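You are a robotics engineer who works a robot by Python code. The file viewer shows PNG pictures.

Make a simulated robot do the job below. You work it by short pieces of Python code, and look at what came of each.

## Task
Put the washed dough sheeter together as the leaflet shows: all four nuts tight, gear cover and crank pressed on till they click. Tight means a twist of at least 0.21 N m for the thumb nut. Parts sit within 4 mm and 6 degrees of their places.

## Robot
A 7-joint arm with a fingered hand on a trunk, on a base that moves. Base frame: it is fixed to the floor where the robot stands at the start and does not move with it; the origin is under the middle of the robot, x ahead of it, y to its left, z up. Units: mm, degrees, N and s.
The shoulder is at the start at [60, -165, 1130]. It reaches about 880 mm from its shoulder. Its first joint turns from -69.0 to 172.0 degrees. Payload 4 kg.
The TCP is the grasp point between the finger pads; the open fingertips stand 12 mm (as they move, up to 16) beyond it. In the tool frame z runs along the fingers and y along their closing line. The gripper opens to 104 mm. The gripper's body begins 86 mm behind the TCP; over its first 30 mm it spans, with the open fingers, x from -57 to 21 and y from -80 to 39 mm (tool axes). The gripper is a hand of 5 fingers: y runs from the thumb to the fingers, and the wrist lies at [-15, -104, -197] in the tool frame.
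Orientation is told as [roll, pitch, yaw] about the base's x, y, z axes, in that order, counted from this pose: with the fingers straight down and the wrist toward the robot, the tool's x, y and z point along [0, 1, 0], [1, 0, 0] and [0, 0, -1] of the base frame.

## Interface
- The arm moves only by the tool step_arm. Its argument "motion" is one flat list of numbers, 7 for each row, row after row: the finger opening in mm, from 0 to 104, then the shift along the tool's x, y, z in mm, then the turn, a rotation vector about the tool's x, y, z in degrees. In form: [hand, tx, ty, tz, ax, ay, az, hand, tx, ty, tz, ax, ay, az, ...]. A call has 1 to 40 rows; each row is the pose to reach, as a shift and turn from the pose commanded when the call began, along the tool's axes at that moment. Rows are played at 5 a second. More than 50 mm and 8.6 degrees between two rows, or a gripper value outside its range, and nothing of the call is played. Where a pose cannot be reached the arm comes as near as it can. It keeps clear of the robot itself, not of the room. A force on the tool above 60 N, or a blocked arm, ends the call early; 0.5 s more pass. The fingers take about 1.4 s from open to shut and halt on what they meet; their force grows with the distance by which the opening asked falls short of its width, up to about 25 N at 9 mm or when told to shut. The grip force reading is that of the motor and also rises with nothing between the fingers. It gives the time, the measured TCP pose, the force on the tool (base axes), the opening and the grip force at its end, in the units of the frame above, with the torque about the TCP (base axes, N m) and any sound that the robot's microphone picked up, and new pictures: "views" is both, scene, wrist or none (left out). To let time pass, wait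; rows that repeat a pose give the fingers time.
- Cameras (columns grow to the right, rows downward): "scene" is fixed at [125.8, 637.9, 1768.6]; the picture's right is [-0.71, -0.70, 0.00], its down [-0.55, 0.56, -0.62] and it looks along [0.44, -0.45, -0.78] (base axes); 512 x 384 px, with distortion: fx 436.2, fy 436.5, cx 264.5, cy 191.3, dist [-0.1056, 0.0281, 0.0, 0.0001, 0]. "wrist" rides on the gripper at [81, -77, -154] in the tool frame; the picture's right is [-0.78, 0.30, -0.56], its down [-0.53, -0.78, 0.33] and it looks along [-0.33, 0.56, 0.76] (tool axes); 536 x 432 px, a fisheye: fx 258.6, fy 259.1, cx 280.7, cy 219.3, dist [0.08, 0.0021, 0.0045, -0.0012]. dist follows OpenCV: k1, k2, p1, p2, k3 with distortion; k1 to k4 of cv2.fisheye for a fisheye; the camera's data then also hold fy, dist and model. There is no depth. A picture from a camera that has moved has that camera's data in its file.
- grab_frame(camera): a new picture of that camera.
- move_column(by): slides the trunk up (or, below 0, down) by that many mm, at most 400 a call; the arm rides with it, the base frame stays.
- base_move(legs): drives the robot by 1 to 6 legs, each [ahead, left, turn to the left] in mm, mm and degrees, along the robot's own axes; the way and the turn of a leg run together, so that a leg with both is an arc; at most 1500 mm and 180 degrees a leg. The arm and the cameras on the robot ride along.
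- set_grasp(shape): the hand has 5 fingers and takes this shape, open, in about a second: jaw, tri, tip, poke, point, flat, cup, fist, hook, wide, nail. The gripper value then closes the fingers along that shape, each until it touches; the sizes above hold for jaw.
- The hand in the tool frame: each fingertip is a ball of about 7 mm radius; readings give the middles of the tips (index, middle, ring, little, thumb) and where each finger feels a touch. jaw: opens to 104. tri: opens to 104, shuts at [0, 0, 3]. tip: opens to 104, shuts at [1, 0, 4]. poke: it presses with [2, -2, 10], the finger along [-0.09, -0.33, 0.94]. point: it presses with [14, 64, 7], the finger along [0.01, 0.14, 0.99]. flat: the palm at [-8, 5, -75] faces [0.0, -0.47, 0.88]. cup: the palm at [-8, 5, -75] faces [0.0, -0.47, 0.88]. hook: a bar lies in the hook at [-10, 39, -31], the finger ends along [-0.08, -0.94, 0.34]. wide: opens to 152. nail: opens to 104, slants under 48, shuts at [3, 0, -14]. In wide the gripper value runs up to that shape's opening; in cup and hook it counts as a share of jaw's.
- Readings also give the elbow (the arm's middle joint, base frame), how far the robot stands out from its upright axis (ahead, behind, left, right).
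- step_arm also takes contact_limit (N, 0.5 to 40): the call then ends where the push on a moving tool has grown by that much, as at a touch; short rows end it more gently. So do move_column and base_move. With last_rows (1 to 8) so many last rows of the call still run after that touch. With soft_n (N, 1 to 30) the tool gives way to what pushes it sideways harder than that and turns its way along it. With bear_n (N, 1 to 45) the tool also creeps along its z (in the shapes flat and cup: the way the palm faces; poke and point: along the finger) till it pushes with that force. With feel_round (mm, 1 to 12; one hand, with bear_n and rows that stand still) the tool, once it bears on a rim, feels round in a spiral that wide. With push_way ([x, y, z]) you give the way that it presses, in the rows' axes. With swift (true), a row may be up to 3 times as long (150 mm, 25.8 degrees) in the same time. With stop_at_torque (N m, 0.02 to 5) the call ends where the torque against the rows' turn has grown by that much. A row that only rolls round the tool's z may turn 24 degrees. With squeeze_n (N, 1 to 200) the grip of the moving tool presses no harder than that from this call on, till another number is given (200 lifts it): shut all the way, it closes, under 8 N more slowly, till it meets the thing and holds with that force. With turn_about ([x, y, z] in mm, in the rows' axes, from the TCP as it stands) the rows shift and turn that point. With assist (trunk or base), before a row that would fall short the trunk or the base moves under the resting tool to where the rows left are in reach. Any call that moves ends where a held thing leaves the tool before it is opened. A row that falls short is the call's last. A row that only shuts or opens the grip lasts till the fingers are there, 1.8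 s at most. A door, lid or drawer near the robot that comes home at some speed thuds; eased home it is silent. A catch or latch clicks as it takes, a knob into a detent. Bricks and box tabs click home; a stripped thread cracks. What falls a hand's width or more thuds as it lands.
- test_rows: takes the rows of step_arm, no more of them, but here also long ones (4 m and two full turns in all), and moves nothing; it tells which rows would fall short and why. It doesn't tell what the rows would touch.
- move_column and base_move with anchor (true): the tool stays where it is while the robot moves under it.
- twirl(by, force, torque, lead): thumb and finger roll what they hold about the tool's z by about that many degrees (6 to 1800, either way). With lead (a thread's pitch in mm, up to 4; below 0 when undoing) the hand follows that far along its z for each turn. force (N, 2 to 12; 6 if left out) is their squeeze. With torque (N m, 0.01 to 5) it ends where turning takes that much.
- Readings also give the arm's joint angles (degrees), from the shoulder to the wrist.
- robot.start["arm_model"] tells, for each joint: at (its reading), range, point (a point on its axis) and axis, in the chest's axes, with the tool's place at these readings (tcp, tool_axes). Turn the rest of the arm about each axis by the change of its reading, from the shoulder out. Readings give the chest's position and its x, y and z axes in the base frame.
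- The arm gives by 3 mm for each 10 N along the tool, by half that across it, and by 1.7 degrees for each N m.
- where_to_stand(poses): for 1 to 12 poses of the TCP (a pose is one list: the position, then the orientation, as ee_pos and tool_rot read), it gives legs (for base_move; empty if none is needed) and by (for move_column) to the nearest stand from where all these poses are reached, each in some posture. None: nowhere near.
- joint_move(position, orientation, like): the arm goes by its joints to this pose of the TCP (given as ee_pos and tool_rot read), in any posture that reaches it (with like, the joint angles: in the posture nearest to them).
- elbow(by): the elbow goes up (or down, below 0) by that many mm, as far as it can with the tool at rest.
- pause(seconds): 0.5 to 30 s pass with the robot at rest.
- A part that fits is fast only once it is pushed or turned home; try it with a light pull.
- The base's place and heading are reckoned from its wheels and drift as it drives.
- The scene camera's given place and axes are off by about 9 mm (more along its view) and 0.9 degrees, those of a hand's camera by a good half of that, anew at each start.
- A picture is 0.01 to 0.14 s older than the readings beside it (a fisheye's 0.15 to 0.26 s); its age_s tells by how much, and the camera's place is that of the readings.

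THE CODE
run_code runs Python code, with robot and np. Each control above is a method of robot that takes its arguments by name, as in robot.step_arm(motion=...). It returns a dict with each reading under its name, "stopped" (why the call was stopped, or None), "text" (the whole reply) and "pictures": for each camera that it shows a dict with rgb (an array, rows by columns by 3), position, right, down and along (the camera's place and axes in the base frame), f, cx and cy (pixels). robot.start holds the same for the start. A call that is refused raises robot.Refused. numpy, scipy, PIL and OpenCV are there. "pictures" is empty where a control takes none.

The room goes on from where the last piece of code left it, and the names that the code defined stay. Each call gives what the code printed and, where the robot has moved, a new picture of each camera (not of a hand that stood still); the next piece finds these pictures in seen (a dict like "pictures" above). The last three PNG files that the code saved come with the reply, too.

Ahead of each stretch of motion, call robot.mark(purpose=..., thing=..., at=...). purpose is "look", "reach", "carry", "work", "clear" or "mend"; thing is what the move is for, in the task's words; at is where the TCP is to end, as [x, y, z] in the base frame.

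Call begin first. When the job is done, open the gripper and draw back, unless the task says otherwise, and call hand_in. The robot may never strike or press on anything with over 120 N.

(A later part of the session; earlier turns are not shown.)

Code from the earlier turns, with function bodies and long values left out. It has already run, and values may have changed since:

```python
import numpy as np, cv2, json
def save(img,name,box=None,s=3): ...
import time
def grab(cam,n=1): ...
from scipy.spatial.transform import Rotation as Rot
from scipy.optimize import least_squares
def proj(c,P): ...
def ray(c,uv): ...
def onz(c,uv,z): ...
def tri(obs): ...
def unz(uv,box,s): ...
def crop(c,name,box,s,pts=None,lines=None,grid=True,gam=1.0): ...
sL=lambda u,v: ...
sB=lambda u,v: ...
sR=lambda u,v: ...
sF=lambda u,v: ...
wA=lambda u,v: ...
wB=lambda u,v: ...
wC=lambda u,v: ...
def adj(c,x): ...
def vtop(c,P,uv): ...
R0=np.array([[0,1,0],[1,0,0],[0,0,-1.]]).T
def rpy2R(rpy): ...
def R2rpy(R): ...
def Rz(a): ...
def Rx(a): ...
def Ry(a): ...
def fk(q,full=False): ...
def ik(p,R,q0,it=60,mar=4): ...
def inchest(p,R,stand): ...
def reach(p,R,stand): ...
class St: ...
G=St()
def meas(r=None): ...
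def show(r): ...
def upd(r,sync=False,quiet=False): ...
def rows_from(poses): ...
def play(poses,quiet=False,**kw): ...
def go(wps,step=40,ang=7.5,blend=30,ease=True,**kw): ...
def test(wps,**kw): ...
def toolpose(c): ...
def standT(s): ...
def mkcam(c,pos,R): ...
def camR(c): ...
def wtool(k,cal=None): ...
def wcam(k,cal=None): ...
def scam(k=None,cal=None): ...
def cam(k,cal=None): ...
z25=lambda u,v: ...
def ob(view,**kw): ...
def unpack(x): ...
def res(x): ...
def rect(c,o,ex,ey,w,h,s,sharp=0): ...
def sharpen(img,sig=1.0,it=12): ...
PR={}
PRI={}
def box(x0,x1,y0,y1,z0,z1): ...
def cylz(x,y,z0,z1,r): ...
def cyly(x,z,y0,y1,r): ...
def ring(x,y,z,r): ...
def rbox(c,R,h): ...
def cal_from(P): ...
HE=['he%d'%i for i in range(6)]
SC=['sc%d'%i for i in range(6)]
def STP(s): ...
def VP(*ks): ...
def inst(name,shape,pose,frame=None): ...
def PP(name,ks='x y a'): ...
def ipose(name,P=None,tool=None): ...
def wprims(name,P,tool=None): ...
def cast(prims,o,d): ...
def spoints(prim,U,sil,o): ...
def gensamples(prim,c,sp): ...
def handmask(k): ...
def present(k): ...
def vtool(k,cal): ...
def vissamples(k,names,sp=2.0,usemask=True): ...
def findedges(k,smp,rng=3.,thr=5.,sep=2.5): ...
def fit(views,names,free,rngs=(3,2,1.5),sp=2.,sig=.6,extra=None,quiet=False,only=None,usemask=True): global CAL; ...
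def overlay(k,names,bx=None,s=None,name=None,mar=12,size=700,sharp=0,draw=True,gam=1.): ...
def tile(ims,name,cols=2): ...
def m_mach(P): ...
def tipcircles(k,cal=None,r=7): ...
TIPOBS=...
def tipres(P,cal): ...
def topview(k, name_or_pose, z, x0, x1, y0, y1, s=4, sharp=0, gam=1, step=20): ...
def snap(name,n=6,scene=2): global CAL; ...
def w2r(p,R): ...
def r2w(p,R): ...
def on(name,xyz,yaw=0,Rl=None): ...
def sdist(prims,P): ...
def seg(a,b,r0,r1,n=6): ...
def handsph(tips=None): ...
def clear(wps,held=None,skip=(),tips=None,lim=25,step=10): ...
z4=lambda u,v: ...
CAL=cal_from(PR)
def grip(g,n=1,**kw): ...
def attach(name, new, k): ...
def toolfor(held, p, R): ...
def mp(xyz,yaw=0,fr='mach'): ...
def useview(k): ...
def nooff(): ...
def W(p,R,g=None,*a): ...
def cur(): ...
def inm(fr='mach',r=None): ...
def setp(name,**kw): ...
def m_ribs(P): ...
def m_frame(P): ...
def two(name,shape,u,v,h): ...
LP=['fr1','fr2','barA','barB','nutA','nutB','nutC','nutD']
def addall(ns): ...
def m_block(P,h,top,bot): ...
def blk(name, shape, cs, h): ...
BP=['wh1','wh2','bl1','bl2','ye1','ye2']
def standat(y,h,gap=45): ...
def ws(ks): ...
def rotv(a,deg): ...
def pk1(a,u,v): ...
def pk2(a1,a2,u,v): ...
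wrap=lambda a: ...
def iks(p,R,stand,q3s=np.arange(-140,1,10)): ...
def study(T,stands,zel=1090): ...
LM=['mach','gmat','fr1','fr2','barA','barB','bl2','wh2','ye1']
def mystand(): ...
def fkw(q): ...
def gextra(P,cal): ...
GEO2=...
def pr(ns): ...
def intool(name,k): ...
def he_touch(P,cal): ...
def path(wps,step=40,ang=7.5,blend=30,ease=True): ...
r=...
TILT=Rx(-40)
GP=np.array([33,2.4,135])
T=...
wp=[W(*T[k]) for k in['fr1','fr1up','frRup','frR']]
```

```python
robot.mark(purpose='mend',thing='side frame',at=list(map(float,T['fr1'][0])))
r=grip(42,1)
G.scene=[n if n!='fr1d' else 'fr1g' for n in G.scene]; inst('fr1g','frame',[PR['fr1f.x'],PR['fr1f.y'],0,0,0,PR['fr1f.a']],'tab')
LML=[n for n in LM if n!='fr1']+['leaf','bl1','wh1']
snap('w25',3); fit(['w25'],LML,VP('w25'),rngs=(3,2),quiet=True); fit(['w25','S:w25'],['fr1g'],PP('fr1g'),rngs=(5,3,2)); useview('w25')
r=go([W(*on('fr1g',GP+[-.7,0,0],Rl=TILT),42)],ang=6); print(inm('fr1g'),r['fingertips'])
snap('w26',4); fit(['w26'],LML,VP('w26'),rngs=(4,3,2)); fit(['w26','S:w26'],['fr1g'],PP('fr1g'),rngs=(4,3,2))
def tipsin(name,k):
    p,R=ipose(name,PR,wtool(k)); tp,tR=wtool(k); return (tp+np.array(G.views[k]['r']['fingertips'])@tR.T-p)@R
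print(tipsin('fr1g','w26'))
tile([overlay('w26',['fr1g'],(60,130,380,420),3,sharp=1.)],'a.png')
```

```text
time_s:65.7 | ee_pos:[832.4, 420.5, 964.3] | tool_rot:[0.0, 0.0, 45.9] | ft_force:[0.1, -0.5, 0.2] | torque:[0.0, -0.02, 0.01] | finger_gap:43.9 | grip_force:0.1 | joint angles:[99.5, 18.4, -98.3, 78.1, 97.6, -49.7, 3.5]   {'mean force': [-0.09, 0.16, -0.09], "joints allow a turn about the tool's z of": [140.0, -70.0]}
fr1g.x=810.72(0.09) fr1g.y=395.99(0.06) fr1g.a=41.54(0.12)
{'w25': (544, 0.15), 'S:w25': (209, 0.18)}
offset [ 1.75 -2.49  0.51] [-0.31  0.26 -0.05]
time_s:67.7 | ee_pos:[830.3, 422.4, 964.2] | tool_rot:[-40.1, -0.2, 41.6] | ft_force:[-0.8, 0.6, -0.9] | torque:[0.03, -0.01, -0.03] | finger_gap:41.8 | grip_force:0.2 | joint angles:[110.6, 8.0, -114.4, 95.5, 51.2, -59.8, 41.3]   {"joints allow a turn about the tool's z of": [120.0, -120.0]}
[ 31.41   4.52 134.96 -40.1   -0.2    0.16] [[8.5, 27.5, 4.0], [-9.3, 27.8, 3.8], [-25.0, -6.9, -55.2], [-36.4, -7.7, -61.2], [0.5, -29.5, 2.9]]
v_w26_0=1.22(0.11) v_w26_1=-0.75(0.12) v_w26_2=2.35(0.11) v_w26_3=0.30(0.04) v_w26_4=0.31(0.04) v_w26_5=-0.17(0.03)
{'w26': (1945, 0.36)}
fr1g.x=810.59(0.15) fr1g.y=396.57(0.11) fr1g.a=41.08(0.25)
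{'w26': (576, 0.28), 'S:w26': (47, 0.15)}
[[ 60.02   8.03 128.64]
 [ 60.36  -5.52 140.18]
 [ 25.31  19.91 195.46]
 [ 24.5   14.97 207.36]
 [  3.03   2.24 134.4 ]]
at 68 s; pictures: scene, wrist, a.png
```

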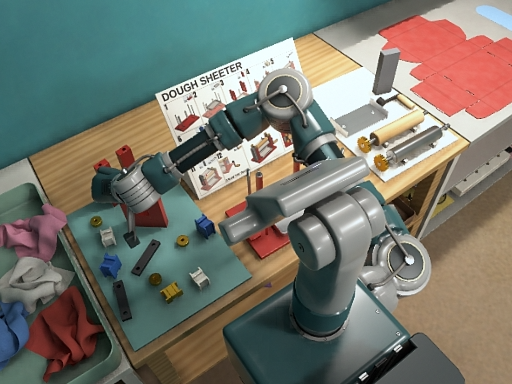

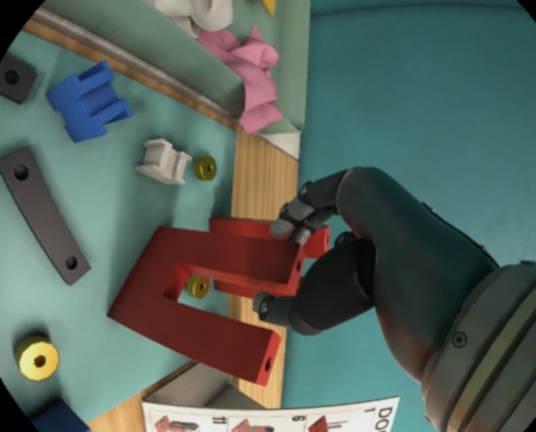

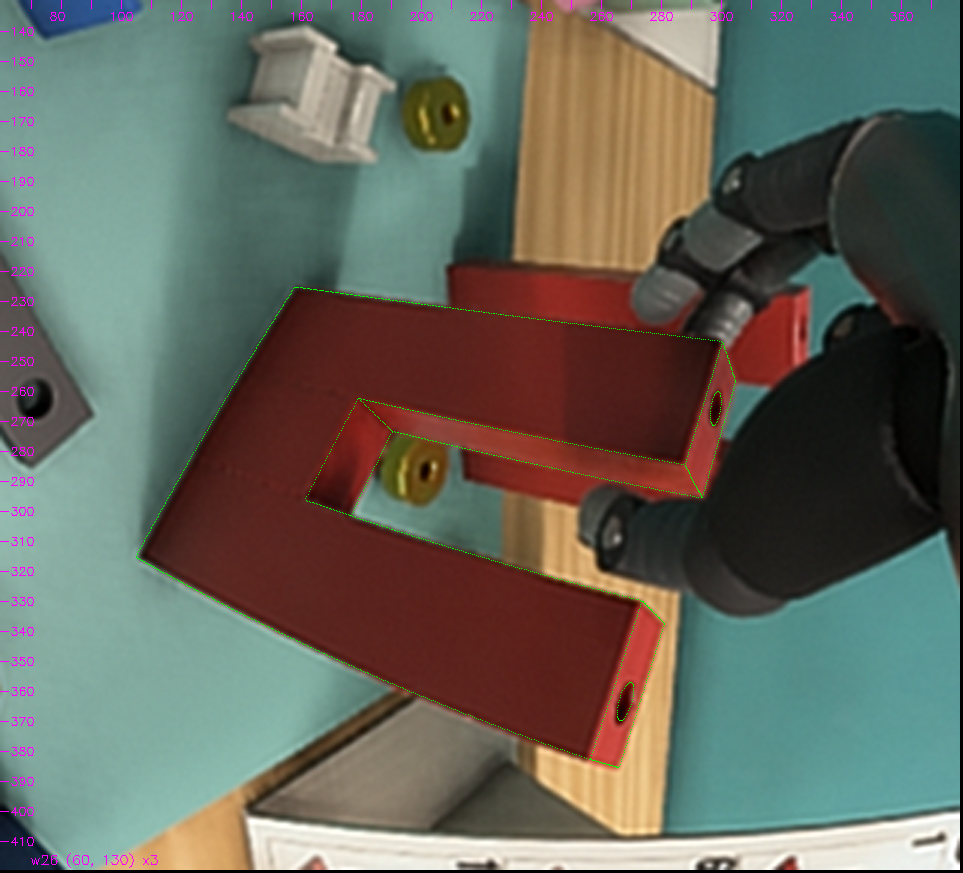

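```python
TIPOBS+=[('w22',0,(279.3,228.7),.7),('w22',1,(297,239.6),.7)]
def he_touch(P,cal):
    p,R=ipose('fr1b',P); tp,tR=wtool('w18',cal); q=(p+R@[0,0,P['Fh']]-tp)@tR
    p,R=ipose('fr1e',P); tp,tR=wtool('w23',cal); q2=(p+R@[(P['Fw']+P['Fs'])/2,0,135]-tp)@tR
    return [(q[1]-0.1)/.5,(q[2]+10.8)/.8,(q2[1]-.8)/.5]
def gextra(P,cal): return np.r_[tipres(P,cal)*.7,he_touch(P,cal)]
BV=['w1','w2','w3','w4','w10','w13','w14','w15','w16','w18','w23','w26']
BN=['mach','leaf','gmat','wmat','feed','cover','wood','steel']+LP[:4]+BP+['fr1b','fr1e','fr1g']
for n in['fr1b','fr1e']: setp(n,z=0,rx=0,ry=0)
GEO3=[g for g in GEO2 if g not in 'Bhr Fhr pt por rr'.split()]+PP('fr1b')+PP('fr1e')+PP('fr1g')
t=time.time()
fit(['S']+BV,BN,HE+SC+STP(2)+VP(*BV)+GEO3,sp=4,extra=gextra,rngs=(2,1.5),quiet=True); print(time.time()-t)
pr(HE+SC+STP(2)); pr(PP('mach','x y z a')+'tab.z rh rdx rdy Fw Ft Fh Fs Fb'.split())
for k in BV: print(k,CAL['v'][k])
print(gextra(PR,CAL)); print(tipsin('fr1g','w26'))
```

```text
28.388922452926636
he0=0.67 he1=-1.19 he2=-1.89 he3=-0.14 he4=0.03 he5=0.27 sc0=-9.05 sc1=7.80 sc2=21.27 sc3=0.51 sc4=-0.48 sc5=0.54 st2_0=3.23 st2_1=-2.90 st2_2=0.18
mach.x=580.17 mach.y=94.36 mach.z=833.95 mach.a=-11.21 tab.z=828.54 rh=176.90 rdx=36.17 rdy=110.52 Fw=49.98 Ft=9.76 Fh=149.02 Fs=16.08 Fb=51.13
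w1 [ 0.3   1.   -0.4   0.1   0.07  0.1 ]
w2 [ 0.41 -0.13 -0.36  0.    0.1   0.06]
w3 [-0.36  0.04 -0.04  0.05  0.09  0.09]
w4 [ 0.33 -0.03  0.73 -0.05  0.04  0.  ]
w10 [ 0.71  0.79 -0.74  0.06  0.11  0.08]
w13 [ 1.19  1.18 -0.51  0.08  0.02  0.09]
w14 [-0.4   0.75  0.96  0.05  0.    0.11]
w15 [-1.47  1.57 -0.35  0.09  0.13  0.01]
w16 [-0.35 -0.34  0.23 -0.1   0.06 -0.04]
w18 [ 0.69 -0.77 -0.52 -0.11  0.06 -0.04]
w23 [ 1.24 -0.81  0.05 -0.14 -0.   -0.05]
w26 [-0.1   0.33  1.92  0.23  0.22 -0.1 ]
[ 0.69  1.49  0.28  1.43 -0.1   1.94  1.52 -0.28  0.53 -0.65  0.54 -1.54  1.56 -0.25  0.24 -1.6   1.29  0.39  0.05 -0.53  1.07  1.32  0.38  0.37
  0.39 -0.23  0.64  0.64 -0.82 -0.12 -0.65]
[[ 59.35   8.63 128.92]
 [ 59.72  -4.9  140.48]
 [ 24.58  20.53 195.7 ]
 [ 23.77  15.62 207.6 ]
 [  2.38   2.68 134.66]]
at 68 s; pictures: none, as the robot has not moved
```

```python
useview('w26'); p,R=cur(); Rf=ipose('fr1g')[1]
t=W(p+Rf@[1.5,-1.9,-1],Rf@TILT@R0)
r=play([(t[0],t[1],42),(t[0],t[1],42)]+[(t[0],t[1],19)]*4,squeeze_n=24); print(r['fingertips'])
snap('w27',4); fit(['w27'],LML,VP('w27'),rngs=(3,2),quiet=True)
inst('fr1h','frame',[PR['fr1g.'+k] for k in'x y z rx ry a'.split()],'tab'); G.views['w27']['inst']=[n if n!='fr1g' else 'fr1h' for n in G.scene]
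fit(['w27','S:w27'],['fr1h'],PP('fr1h'),rngs=(4,3,2)); print(tipsin('fr1h','w27'))
```

```text
offset [-0.33  0.24  2.13] [-0.05  0.19 -0.1 ]
time_s:69.8 | ee_pos:[833.4, 422.5, 963.5] | tool_rot:[-39.9, -0.2, 40.8] | ft_force:[-0.2, -0.5, -0.3] | torque:[0.01, 0.01, 0.03] | finger_gap:28.6 | grip_force:24.2 | joint angles:[110.3, 7.8, -114.4, 94.8, 51.3, -59.9, 41.3]   {'mean force': [-0.44, -0.41, 0.25], 'touch': [[7.1, 17.3, 3.2], [-7.7, 17.7, 4.4], None, None, [1.3, -15.9, 3.1]], "joints allow a turn about the tool's z of": [120.0, -110.0]}
[[7.5, 23.1, 4.0], [-8.2, 22.4, 3.3], [-25.0, -7.4, -62.8], [-35.9, -7.0, -67.7], [1.0, -21.4, 3.9]]
fr1h.x=811.76(0.12) fr1h.y=397.56(0.10) fr1h.a=40.67(0.23)
{'w27': (560, 0.24), 'S:w27': (47, 0.19)}
[[ 55.18   4.74 128.38]
 [ 54.52  -6.81 139.04]
 [ 24.57  22.87 200.37]
 [ 24.98  17.71 211.15]
 [ 10.7   -0.32 132.62]]
at 70 s; pictures: scene, wrist
```

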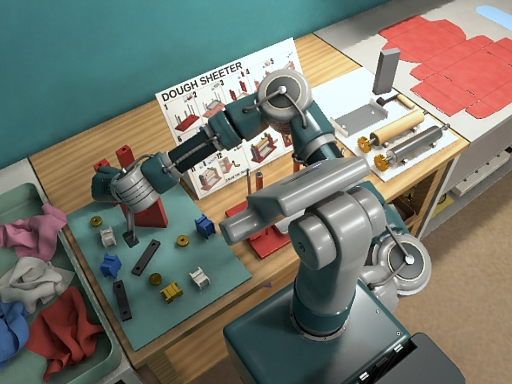

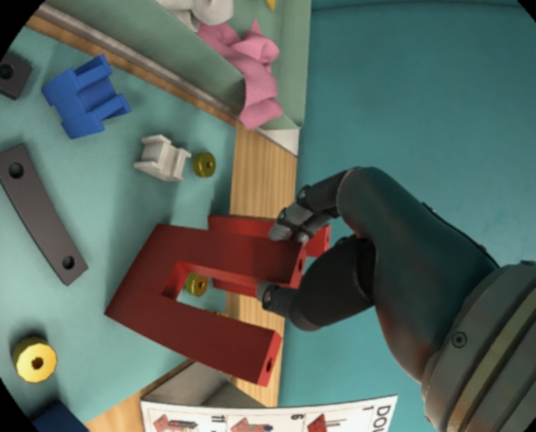

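```python
useview('w27'); p,R=cur(); robot.mark(purpose='carry',thing='side frame',at=list(map(float,on('mach',(33,-108,135))[0])))
attach('fr1h','frH','w27'); G.scene=[n for n in G.scene if n!='fr1g']; print([round(PR[k],2) for k in PP('frH','x y z rx ry a')])
r=go([W(p+[0,0,25],R)],step=12); print(r['fingertips'])
snap('w28',4); fit(['w28'],LML,VP('w28'),rngs=(3,2),quiet=True)
fit(['w28','S:w28'],['frH'],PP('frH','x y z rx ry a'),rngs=(8,6,4,3,2))
def wpose(name,k,fr=None):
    p,R=ipose(name,PR,wtool(k))
    if fr: q,Q=ipose(fr); p,R=Q.T@(p-q),Q.T@R
    return np.r_[p,Rot.from_matrix(R).as_euler('xyz',degrees=True)]
print(wpose('frH','w28'))
tile([overlay('w28',['frH'],(60,130,380,420),3,sharp=1.)],'a.png')
```

```text
offset [-0.09 -1.67  2.07] [-0.14  0.06 -0.29]
[-32.19, 86.8, -105.02, 40.16, 0.16, -0.13]
time_s:71.1 | ee_pos:[833.0, 422.6, 986.8] | tool_rot:[-40.0, -0.1, 41.0] | ft_force:[0.3, -0.3, -5.9] | torque:[0.12, -0.1, -0.01] | finger_gap:26.6 | grip_force:21.6 | joint angles:[112.9, 8.1, -113.4, 94.8, 54.8, -60.0, 39.2]   {'touch': [[8.9, 17.7, 4.0], [-9.0, 17.5, 3.6], None, None, [3.5, -16.7, 3.3]], "joints allow a turn about the tool's z of": [120.0, -110.0]}
[[8.9, 22.6, 3.2], [-8.7, 21.1, 2.7], [-24.8, -3.8, -66.5], [-37.0, -4.5, -70.4], [2.7, -21.3, 3.0]]
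frH.x=-20.56(0.30) frH.y=91.12(0.16) frH.z=-96.65(0.43) frH.rx=43.72(0.26) frH.ry=-1.52(0.24) frH.a=-6.54(0.23)
{'w28': (490, 0.35), 'S:w28': (57, 0.47)}
[814.9  412.87 856.66   3.7   -5.48  36.96]
at 71 s; pictures: scene, wrist, a.png
```

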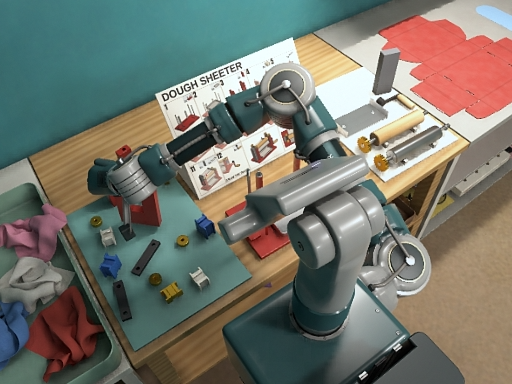

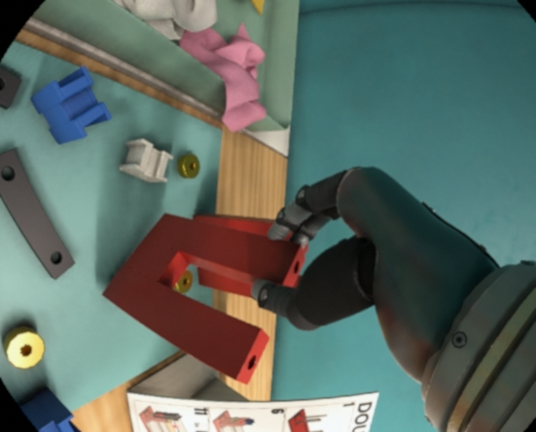

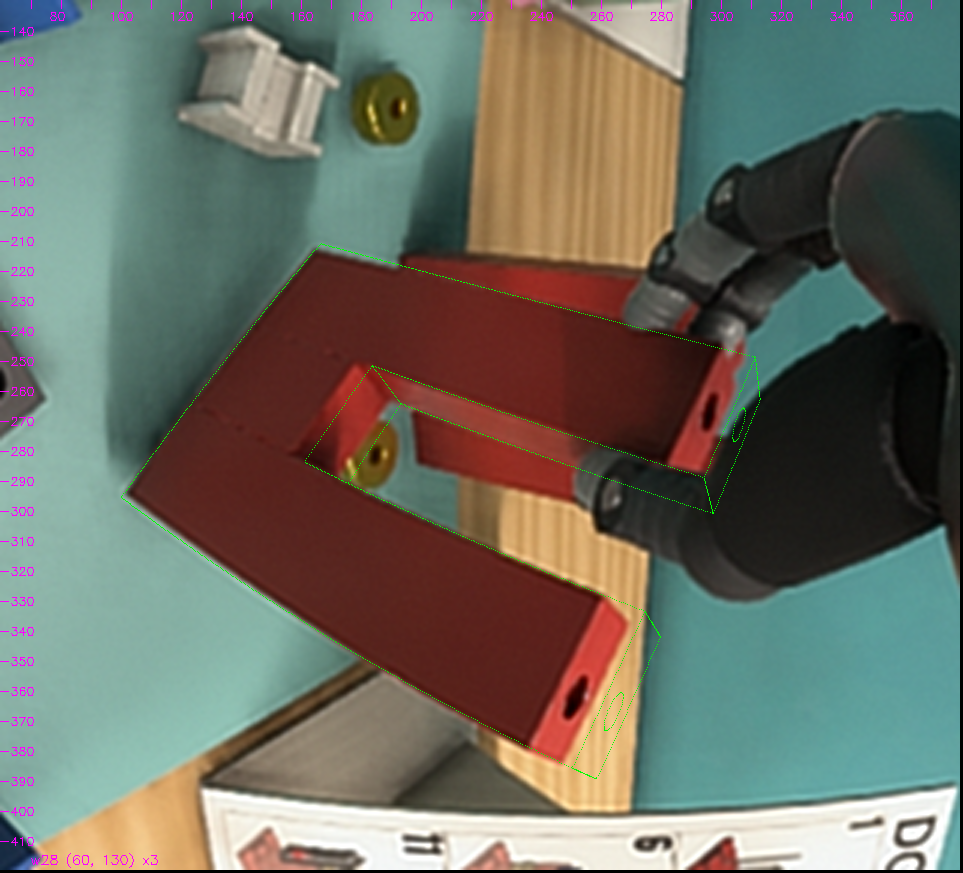

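```python
def pnp(name,k,pts,uvs,ks='x y z rx ry a'):
    ns=PP(name,ks); c=cam(k); tool=vtool(k,CAL)
    def f(x):
        P=dict(PR); P.update(zip(ns,x)); p,R=ipose(name,P,tool); return (proj(c,p+np.array(pts,float)@R.T)-np.array(uvs)).ravel()
    s=least_squares(f,[PR[n] for n in ns]); PR.update(zip(ns,map(float,s.x))); print('pnp',s.x,np.abs(s.fun).max())
pnp('frH','w28',[(-50,10,0),(50,10,0),(-50,10,149),(-50,-10,149),(-16,10,149),(-16,-10,149),(50,10,149),(-16,10,51),(16,10,51)],[unz(u,(60,130),3) for u in[(125,492),(320,248),(528,746),(560,764),(602,597),(629,624),(727,347),(296,452),(355,366)]])
F6=PP('frH','x y z rx ry a')
fit(['w28','S:w28'],['frH'],F6,rngs=(2,1.5)); print(wpose('frH','w28'),tipsin('frH','w28'))
r=robot.pause(seconds=1.2); upd(r)
snap('w29',4); fit(['w29'],LML,VP('w29'),rngs=(3,2),quiet=True)
fit(['w29','S:w29'],['frH'],F6,rngs=(4,3,2,1.5)); print(wpose('frH','w29'),tipsin('frH','w29'))
tile([overlay('w29',['frH'],(60,130,380,420),3,sharp=1.)],'a.png')
```

```text
pnp [ -18.08   90.8  -107.31   40.54   -2.34   -7.1 ] 1.651643335123822
frH.x=-18.80(0.15) frH.y=91.50(0.16) frH.z=-106.21(0.27) frH.rx=40.30(0.15) frH.ry=-2.36(0.18) frH.a=-6.69(0.20)
{'w28': (556, 0.19), 'S:w28': (60, 0.34)}
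[820.09 409.6  849.11   0.23  -6.21  37.38] [[ 54.94   6.34 126.85]
 [ 55.52  -6.82 138.63]
 [ 35.53  24.1  204.3 ]
 [ 36.42  17.3  215.14]
 [ 12.11  -0.99 135.63]]
time_s:72.3 | ee_pos:[833.1, 422.6, 986.9] | tool_rot:[-40.0, -0.3, 40.9] | ft_force:[0.5, 0.2, -5.8] | torque:[0.14, -0.11, 0.0] | finger_gap:27.0 | grip_force:22.0 | joint angles:[112.9, 8.2, -113.4, 94.8, 54.7, -60.0, 39.2]   {'mean force': [-0.18, 0.4, -5.77], 'touch': [[8.7, 18.6, 3.2], [-8.4, 17.8, 4.1], None, None, [2.3, -16.8, 3.0]]}
frH.x=-24.11(0.17) frH.y=89.65(0.16) frH.z=-109.23(0.57) frH.rx=39.48(0.25) frH.ry=-2.68(0.19) frH.a=-2.59(0.22)
{'w29': (457, 0.18), 'S:w29': (57, 0.3)}
[817.99 403.55 848.15  -0.7   -3.77  40.74] [[ 55.22   5.2  129.88]
 [ 55.    -7.45 140.83]
 [ 33.66  23.3  206.68]
 [ 33.7   16.35 217.46]
 [ 12.36  -1.17 137.47]]
at 72 s; pictures: scene, wrist, a.png
```

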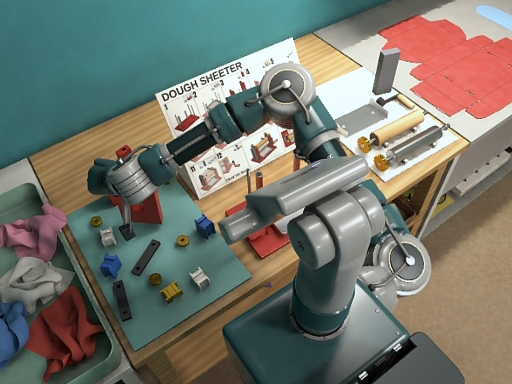

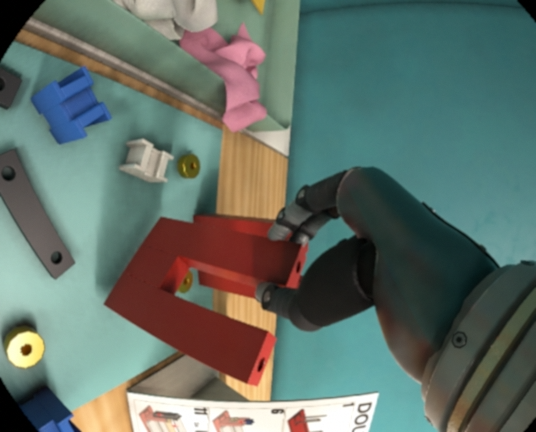

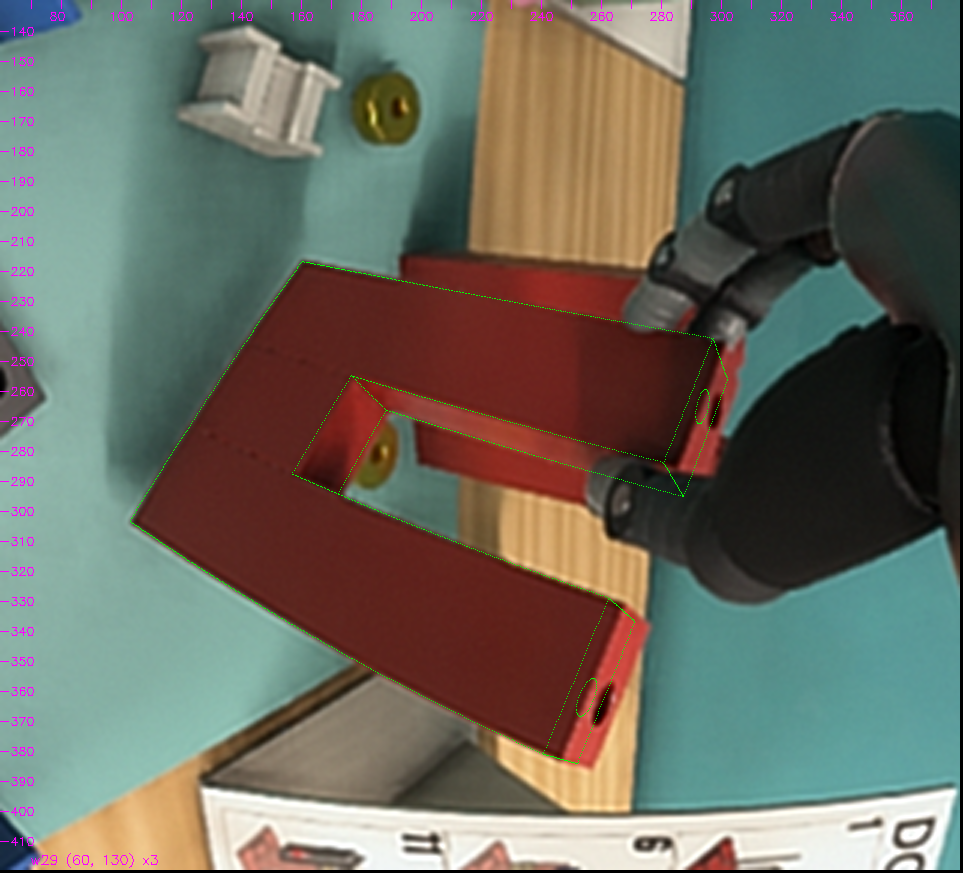

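```python
def score(views,names):
    tot=0;n=0
    for k in views:
        nn=[a for a in names if a in present(k)]; smp=vissamples(k,nn,2.) if nn else []
        if not smp: continue
        q=np.vstack([s['q'] for s in smp]).astype(np.float32); nr=np.vstack([s['nr'] for s in smp]).astype(np.float32); img=cam(k)['rgb'].astype(np.float32)
        f=lambda X: cv2.remap(img,X[None,:,0].copy(),X[None,:,1].copy(),cv2.INTER_LINEAR)[0]
        g=np.linalg.norm(f(q+.5*nr)-f(q-.5*nr),axis=1); tot+=np.sqrt(np.minimum(g,50)).sum(); n+=len(g)
    return tot/max(n,1)
def mfit(views,names,free,n=10,dp=2.5,da=1.5,rngs=(4,2.5,1.5),**kw):
    global CAL
    rs=np.random.RandomState(0); best=(-1,None); base={k:PR[k] for k in free}; sc=[]
    for i in range(n):
        src=base if (i<n//2 or best[1] is None) else best[1]
        for k in free: PR[k]=src[k]+(0 if i==0 else rs.randn()*(da if k.split('.')[-1] in('rx','ry','a') else dp if '.' in k else 0))
        try: fit(views,names,free,rngs=rngs,quiet=True,**kw)
        except Exception as e: continue
        s=score(views,names); sc.append(round(s,2))
        if s>best[0]: best=(s,{k:PR[k] for k in free})
    PR.update(best[1]); CAL=cal_from(PR); fit(views,names,free,rngs=(1.5,),**kw); print('scores',sorted(sc)[::-1][:6])
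mfit(['w29'],['frH'],F6); print(wpose('frH','w29'),tipsin('frH','w29'))
nooff(); p,R=cur()
pe,Re=toolfor('frH',*mp((0,-PR['rdy'],PR['rh']+15)))
wp=[W(p+[-20,-10,190],R,None,30),W(pe+[0,0,18],Re,None,28),W(pe,Re,None,12)]
clear(wp,'frH',skip=['gmat'],lim=30)
r=go(wp,blend=50,ang=5); print(r['elbow'],r['fingertips'])
r=robot.pause(seconds=.8); upd(r)
snap('w30',8)
fit(['w30'],['mach','leaf','gmat','wmat','ribs'],VP('w30'),rngs=(4,3,2))
mfit(['w30'],['frH'],F6); print(wpose('frH','w30','mach'))
tile([overlay('w30',['frH','mach'],(0,130,380,432),3,sharp=1.)],'a.png')
```

```text
frH.x=-24.31(0.15) frH.y=89.49(0.15) frH.z=-107.55(0.33) frH.rx=40.06(0.18) frH.ry=-2.60(0.18) frH.a=-2.58(0.21)
{'w29': (497, 0.13)}
scores [np.float32(4.86), np.float32(4.82), np.float32(4.43), np.float32(4.1), np.float32(2.7), np.float32(2.56)]
[817.2  404.14 849.53  -0.11  -3.71  40.7 ] [[ 55.18   5.62 128.49]
 [ 54.95  -6.92 139.57]
 [ 33.52  24.48 205.07]
 [ 33.54  17.64 215.92]
 [ 12.31  -0.71 136.09]]
clearance {'mach/held': (16.2, '26/26')}
time_s:78.6 | ee_pos:[585.8, -16.4, 1166.2] | tool_rot:[-40.2, 3.6, -11.1] | ft_force:[-0.2, 0.0, -6.0] | torque:[-0.02, -0.17, 0.02] | finger_gap:26.8 | grip_force:21.4 | joint angles:[149.7, 67.1, -119.5, 118.5, 70.4, -100.6, 23.9]   {'touch': [[8.9, 18.2, 4.4], [-8.1, 18.0, 4.3], None, None, [-0.5, -15.4, 1.9]], "joints allow a turn about the tool's z of": [60.0, -120.0]}
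[265.9, -61.0, 1249.3] [[8.9, 22.6, 3.2], [-8.6, 22.2, 3.1], [-24.8, -3.8, -66.5], [-37.0, -4.5, -70.4], [0.6, -20.6, 2.2]]
time_s:79.4 | ee_pos:[585.9, -16.3, 1166.2] | tool_rot:[-40.2, 3.6, -11.1] | ft_force:[0.0, 0.2, -6.1] | torque:[0.0, -0.17, 0.0] | finger_gap:26.8 | grip_force:21.4 | joint angles:[149.7, 67.0, -119.5, 118.5, 70.4, -100.6, 23.9]   {'mean force': [-0.28, 0.18, -6.29], 'touch': [[8.6, 18.8, 4.0], [-7.6, 17.4, 4.2], None, None, [0.2, -15.8, 2.1]]}
v_w30_0=-4.14(0.21) v_w30_1=-1.16(0.26) v_w30_2=2.21(0.23) v_w30_3=0.03(0.05) v_w30_4=0.23(0.04) v_w30_5=-0.38(0.04)
{'w30': (1284, 0.25)}
frH.x=-22.40(0.15) frH.y=91.43(0.14) frH.z=-105.10(0.27) frH.rx=42.14(0.16) frH.ry=-3.52(0.17) frH.a=-2.56(0.20)
{'w30': (556, 0.16)}
scores [np.float32(6.47), np.float32(6.46), np.float32(6.46), np.float32(6.09), np.float32(6.09), np.float32(5.64)]
[  -3.88 -109.52  196.45    1.9    -0.54    0.24]
at 79 s; pictures: scene, wrist, a.png
```

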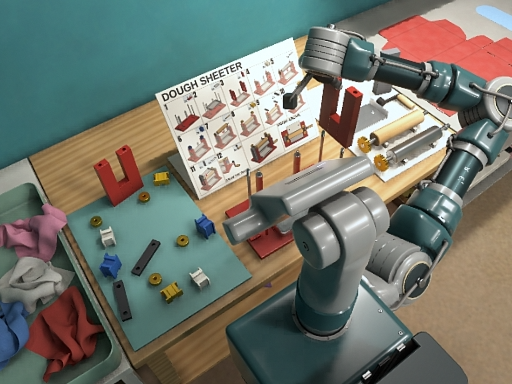

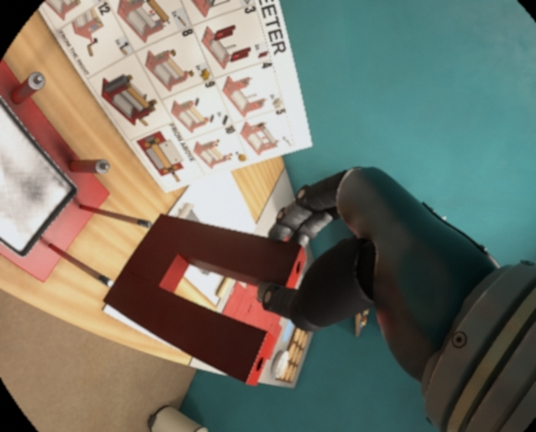

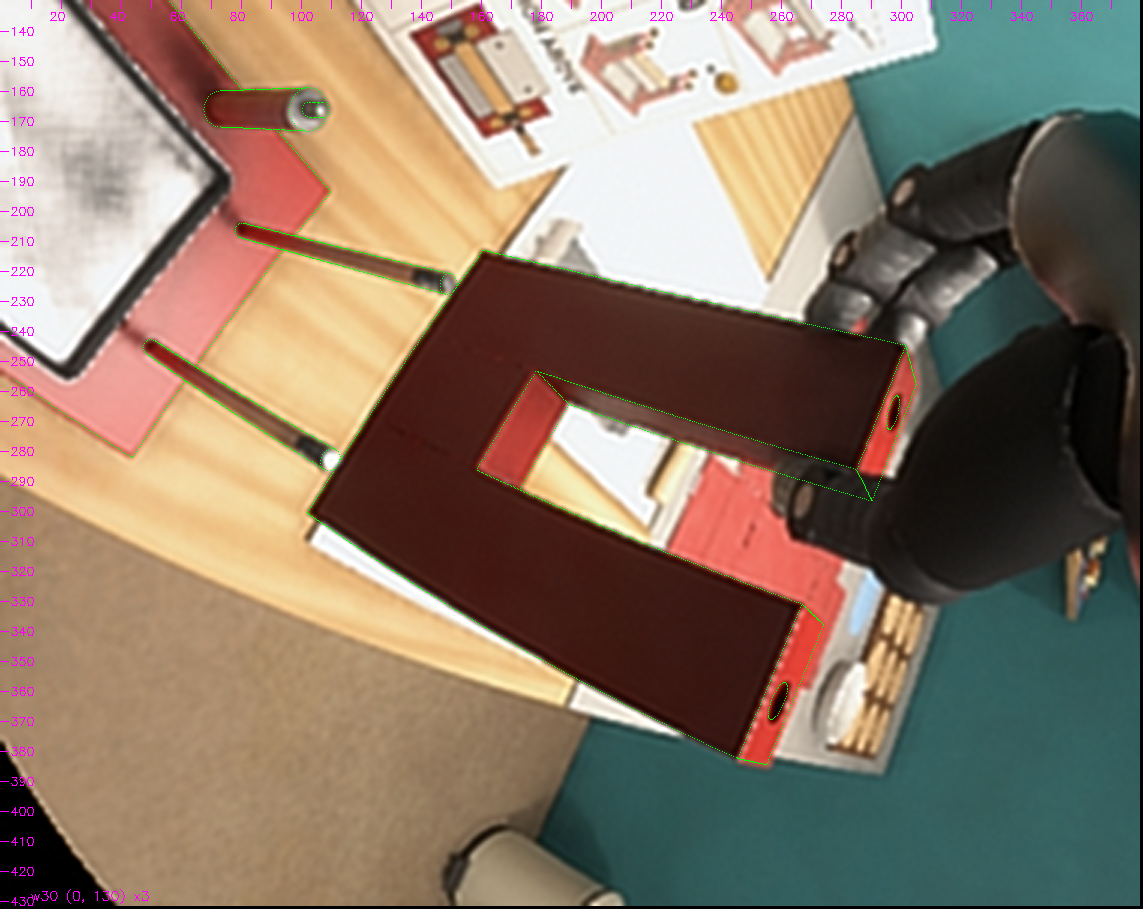

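```python
_VP=VP
def VP(*ks):
    new=[k for k in ks if 'v_%s_0'%k not in PR]; ns=_VP(*ks)
    for k in new:
        for i in range(6): PRI['v_%s_%d'%(k,i)]=(0,1.5 if i<3 else .15)
    return ns
for i in range(6): PRI['v_w30_%d'%i]=(0,1.5 if i<3 else .15)
_handmask=handmask
G.smask=False
def handmask(k):
    if k.startswith('S:') and not G.smask: return np.zeros((384,512),np.uint8)
    return _handmask(k)
MN=['mach','leaf','gmat','wmat','ribs']
fit(['w30'],MN,VP('w30'),rngs=(2,1.5))
fit(['w30','S:w30'],['frH'],F6,rngs=(3,2,1.5)); print(wpose('frH','w30','mach'))
sv=dict(PR)
fit(['S:w30'],['frH'],PP('frH','x y z'),rngs=(2,1.5)); print('scene only',wpose('frH','w30','mach')); PR.update(sv); CAL=cal_from(PR)
tile([overlay('S:w30',['frH','mach'],(300,70,380,170),9),overlay('w30',['frH','mach'],(90,200,185,315),8,sharp=1.)],'a.png')
```

```text
v_w30_0=-4.17(0.26) v_w30_1=-1.44(0.36) v_w30_2=2.57(0.28) v_w30_3=0.11(0.06) v_w30_4=0.26(0.05) v_w30_5=-0.48(0.04)
{'w30': (1286, 0.19)}
frH.x=-22.47(0.15) frH.y=91.43(0.14) frH.z=-104.91(0.24) frH.rx=42.03(0.14) frH.ry=-3.40(0.16) frH.a=-2.68(0.17)
{'w30': (558, 0.18), 'S:w30': (245, 0.33)}
[  -4.02 -109.45  196.99    1.86   -0.49   -0.03]
frH.x=-18.95(2.69) frH.y=92.61(0.41) frH.z=-110.84(3.87)
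{'S:w30': (246, 0.15)}
scene only [  -0.87 -112.37  191.47    1.86   -0.49   -0.03]
at 79 s; pictures: a.png
```

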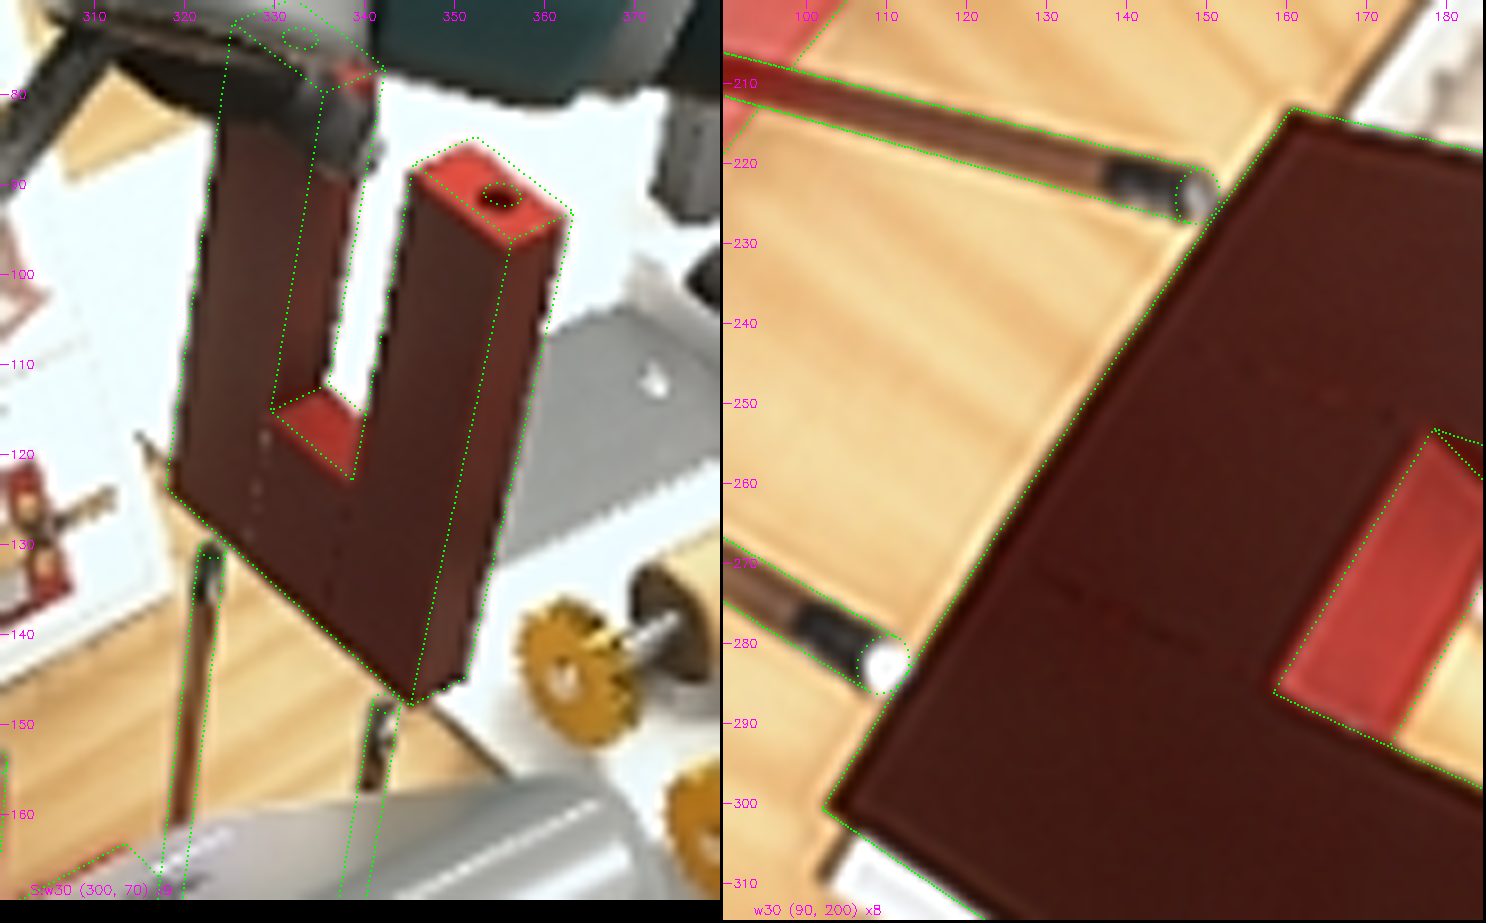

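```python
print(tipsin('frH','w30'))
def meas_frame(k,n=6,multi=True):
    snap(k,n); fit([k],MN,VP(k),rngs=(4,3,2),quiet=True)
    if multi: mfit([k,'S:'+k],['frH'],F6,n=6,dp=1.5,da=1)
    else: fit([k,'S:'+k],['frH'],F6,rngs=(3,2,1.5))
    print(CAL['v'][k],'\nframe in machine',wpose('frH',k,'mach')); print(tipsin('frH',k)[[0,1,4]])
useview('w30')
r=go([W(*toolfor('frH',*mp((0,-PR['rdy'],PR['rh']+8))))],step=4,ang=.8,ease=False)
r=robot.pause(seconds=.6); upd(r,quiet=True)
meas_frame('w31')
tile([overlay('S:w31',['frH','mach'],(300,70,380,170),9),overlay('w31',['frH','mach'],(90,200,185,315),8,sharp=1.)],'a.png')
```

```text
[[ 54.83   6.36 127.05]
 [ 55.25  -6.59 138.82]
 [ 34.21  28.01 203.18]
 [ 34.31  21.55 214.26]
 [ 12.2    1.07 136.58]]
offset [-5.78 -1.02  4.34] [-0.07  0.2  -0.47]
time_s:80.6 | ee_pos:[594.5, -13.7, 1153.2] | tool_rot:[-41.9, 4.3, -11.3] | ft_force:[0.5, 0.3, -5.2] | torque:[0.0, -0.16, 0.01] | finger_gap:26.8 | grip_force:20.9 | joint angles:[147.7, 65.9, -120.3, 119.2, 68.7, -100.1, 25.2]   {'touch': [[8.7, 19.1, 3.6], [-7.8, 18.5, 3.9], None, None, [-0.4, -16.5, 4.1]], "joints allow a turn about the tool's z of": [60.0, -120.0]}
frH.x=-21.78(0.15) frH.y=93.77(0.14) frH.z=-103.21(0.26) frH.rx=43.29(0.16) frH.ry=-3.46(0.17) frH.a=-3.05(0.19)
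{'w31': (568, 0.17), 'S:w31': (112, 0.82)}
scores [np.float32(5.44), np.float32(5.43), np.float32(5.42), np.float32(5.42), np.float32(5.42), np.float32(2.93)]
[ 2.1  -3.15  0.55  0.16  0.26  0.1 ] 
frame in machine [   8.41 -107.46  182.19    1.51   -0.12    0.31]
[[ 54.78   6.47 127.02]
 [ 55.32  -6.22 139.06]
 [ 12.22   1.21 136.88]]
at 81 s; pictures: scene, wrist, a.png
```

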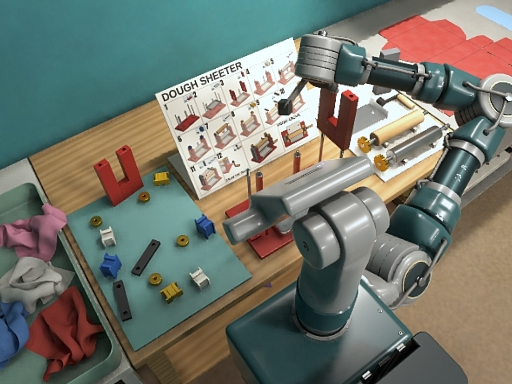

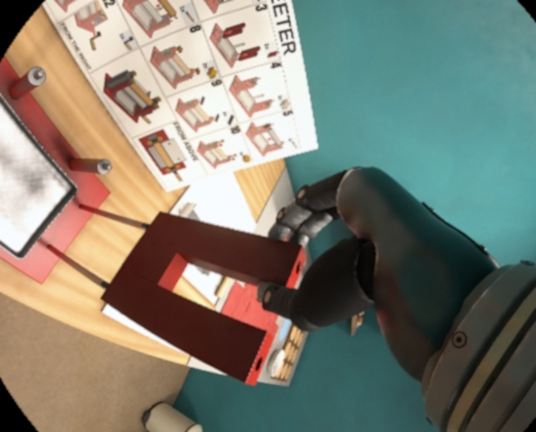

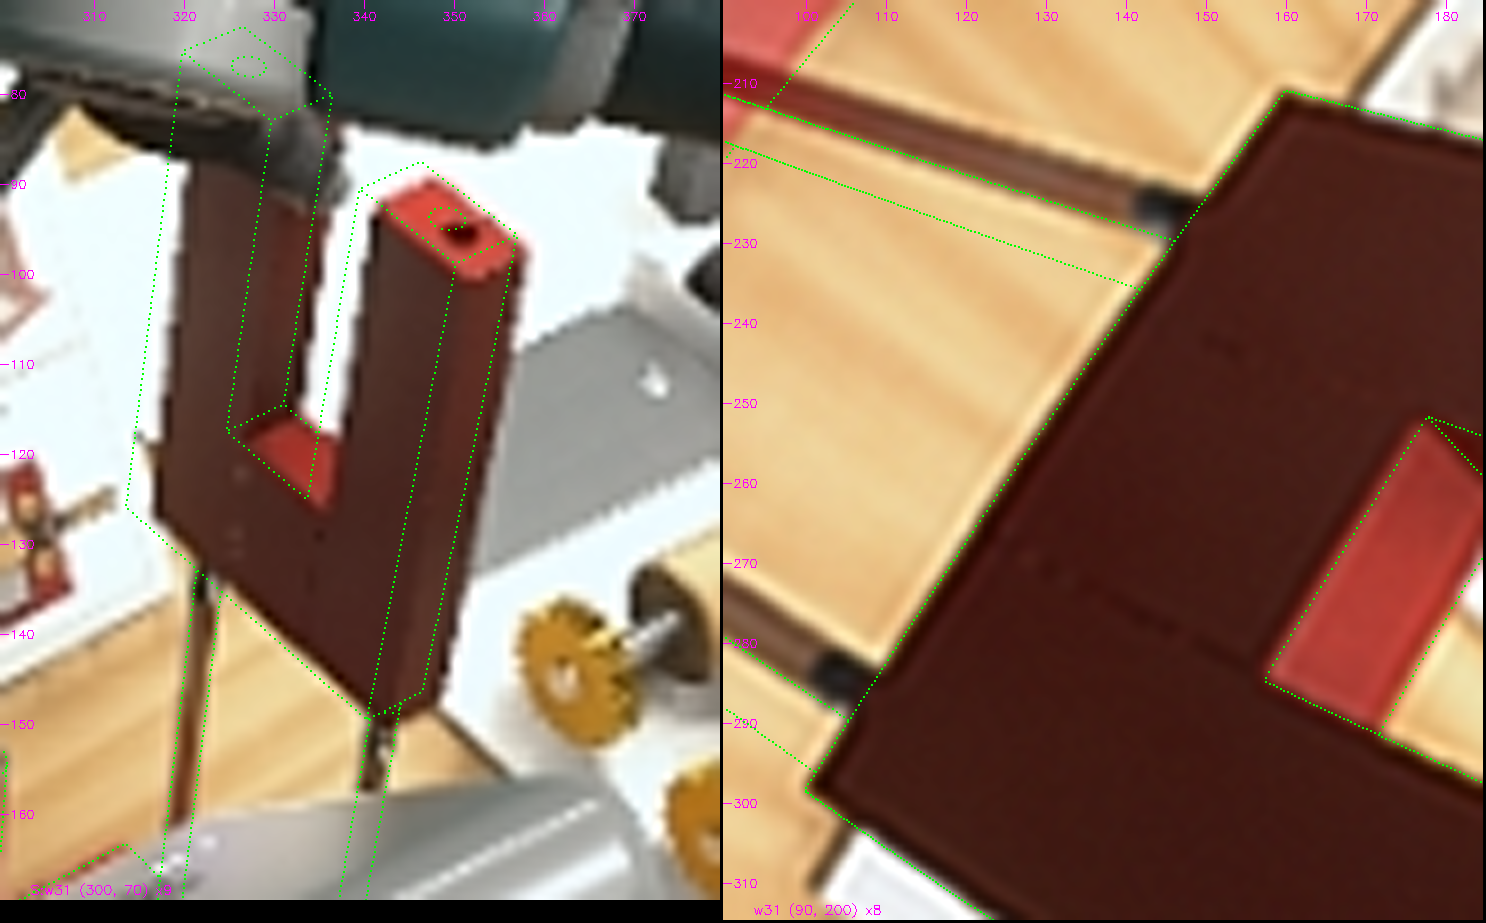

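```python
def locate(k,prev=None,names=None,n=6):
    global CAL
    names=names or MN; ns=VP(k); rs=np.random.RandomState(1); best=(-1,None); sc=[]
    v0=np.array([PR[a] for a in VP(prev)]) if prev else np.zeros(6)
    for i in range(n):
        v=v0+(0 if i==0 else np.r_[rs.randn(3)*2.5,0,0,0]); PR.update(zip(ns,map(float,v)))
        fit([k],names,ns,rngs=(4,2.5),quiet=True,sp=4); s=score([k],names); sc.append(round(float(s),2))
        if s>best[0]: best=(s,[PR[a] for a in ns])
    PR.update(zip(ns,best[1])); fit([k],names,ns,rngs=(2,1.5),quiet=True); print(k,CAL['v'][k],sorted(sc)[::-1])
locate('w31','w30')
fit(['w31','S:w31'],['frH'],F6,rngs=(3,2,1.5)); print(wpose('frH','w31','mach'))
tile([overlay('S:w31',['frH','mach'],(300,70,380,170),9),overlay('w31',['frH','mach'],(70,195,185,315),7,sharp=1.)],'a.png')
```

```text
w31 [-5.17 -1.97  3.19  0.18  0.22 -0.48] [6.02, 6.02, 6.02, 6.02, 6.02, 6.0]
frH.x=-21.82(0.14) frH.y=93.75(0.14) frH.z=-103.22(0.24) frH.rx=43.20(0.14) frH.ry=-3.42(0.16) frH.a=-3.08(0.18)
{'w31': (567, 0.17), 'S:w31': (245, 0.29)}
[   1.11 -107.34  184.82    1.44   -0.14   -0.31]
at 81 s; pictures: a.png
```

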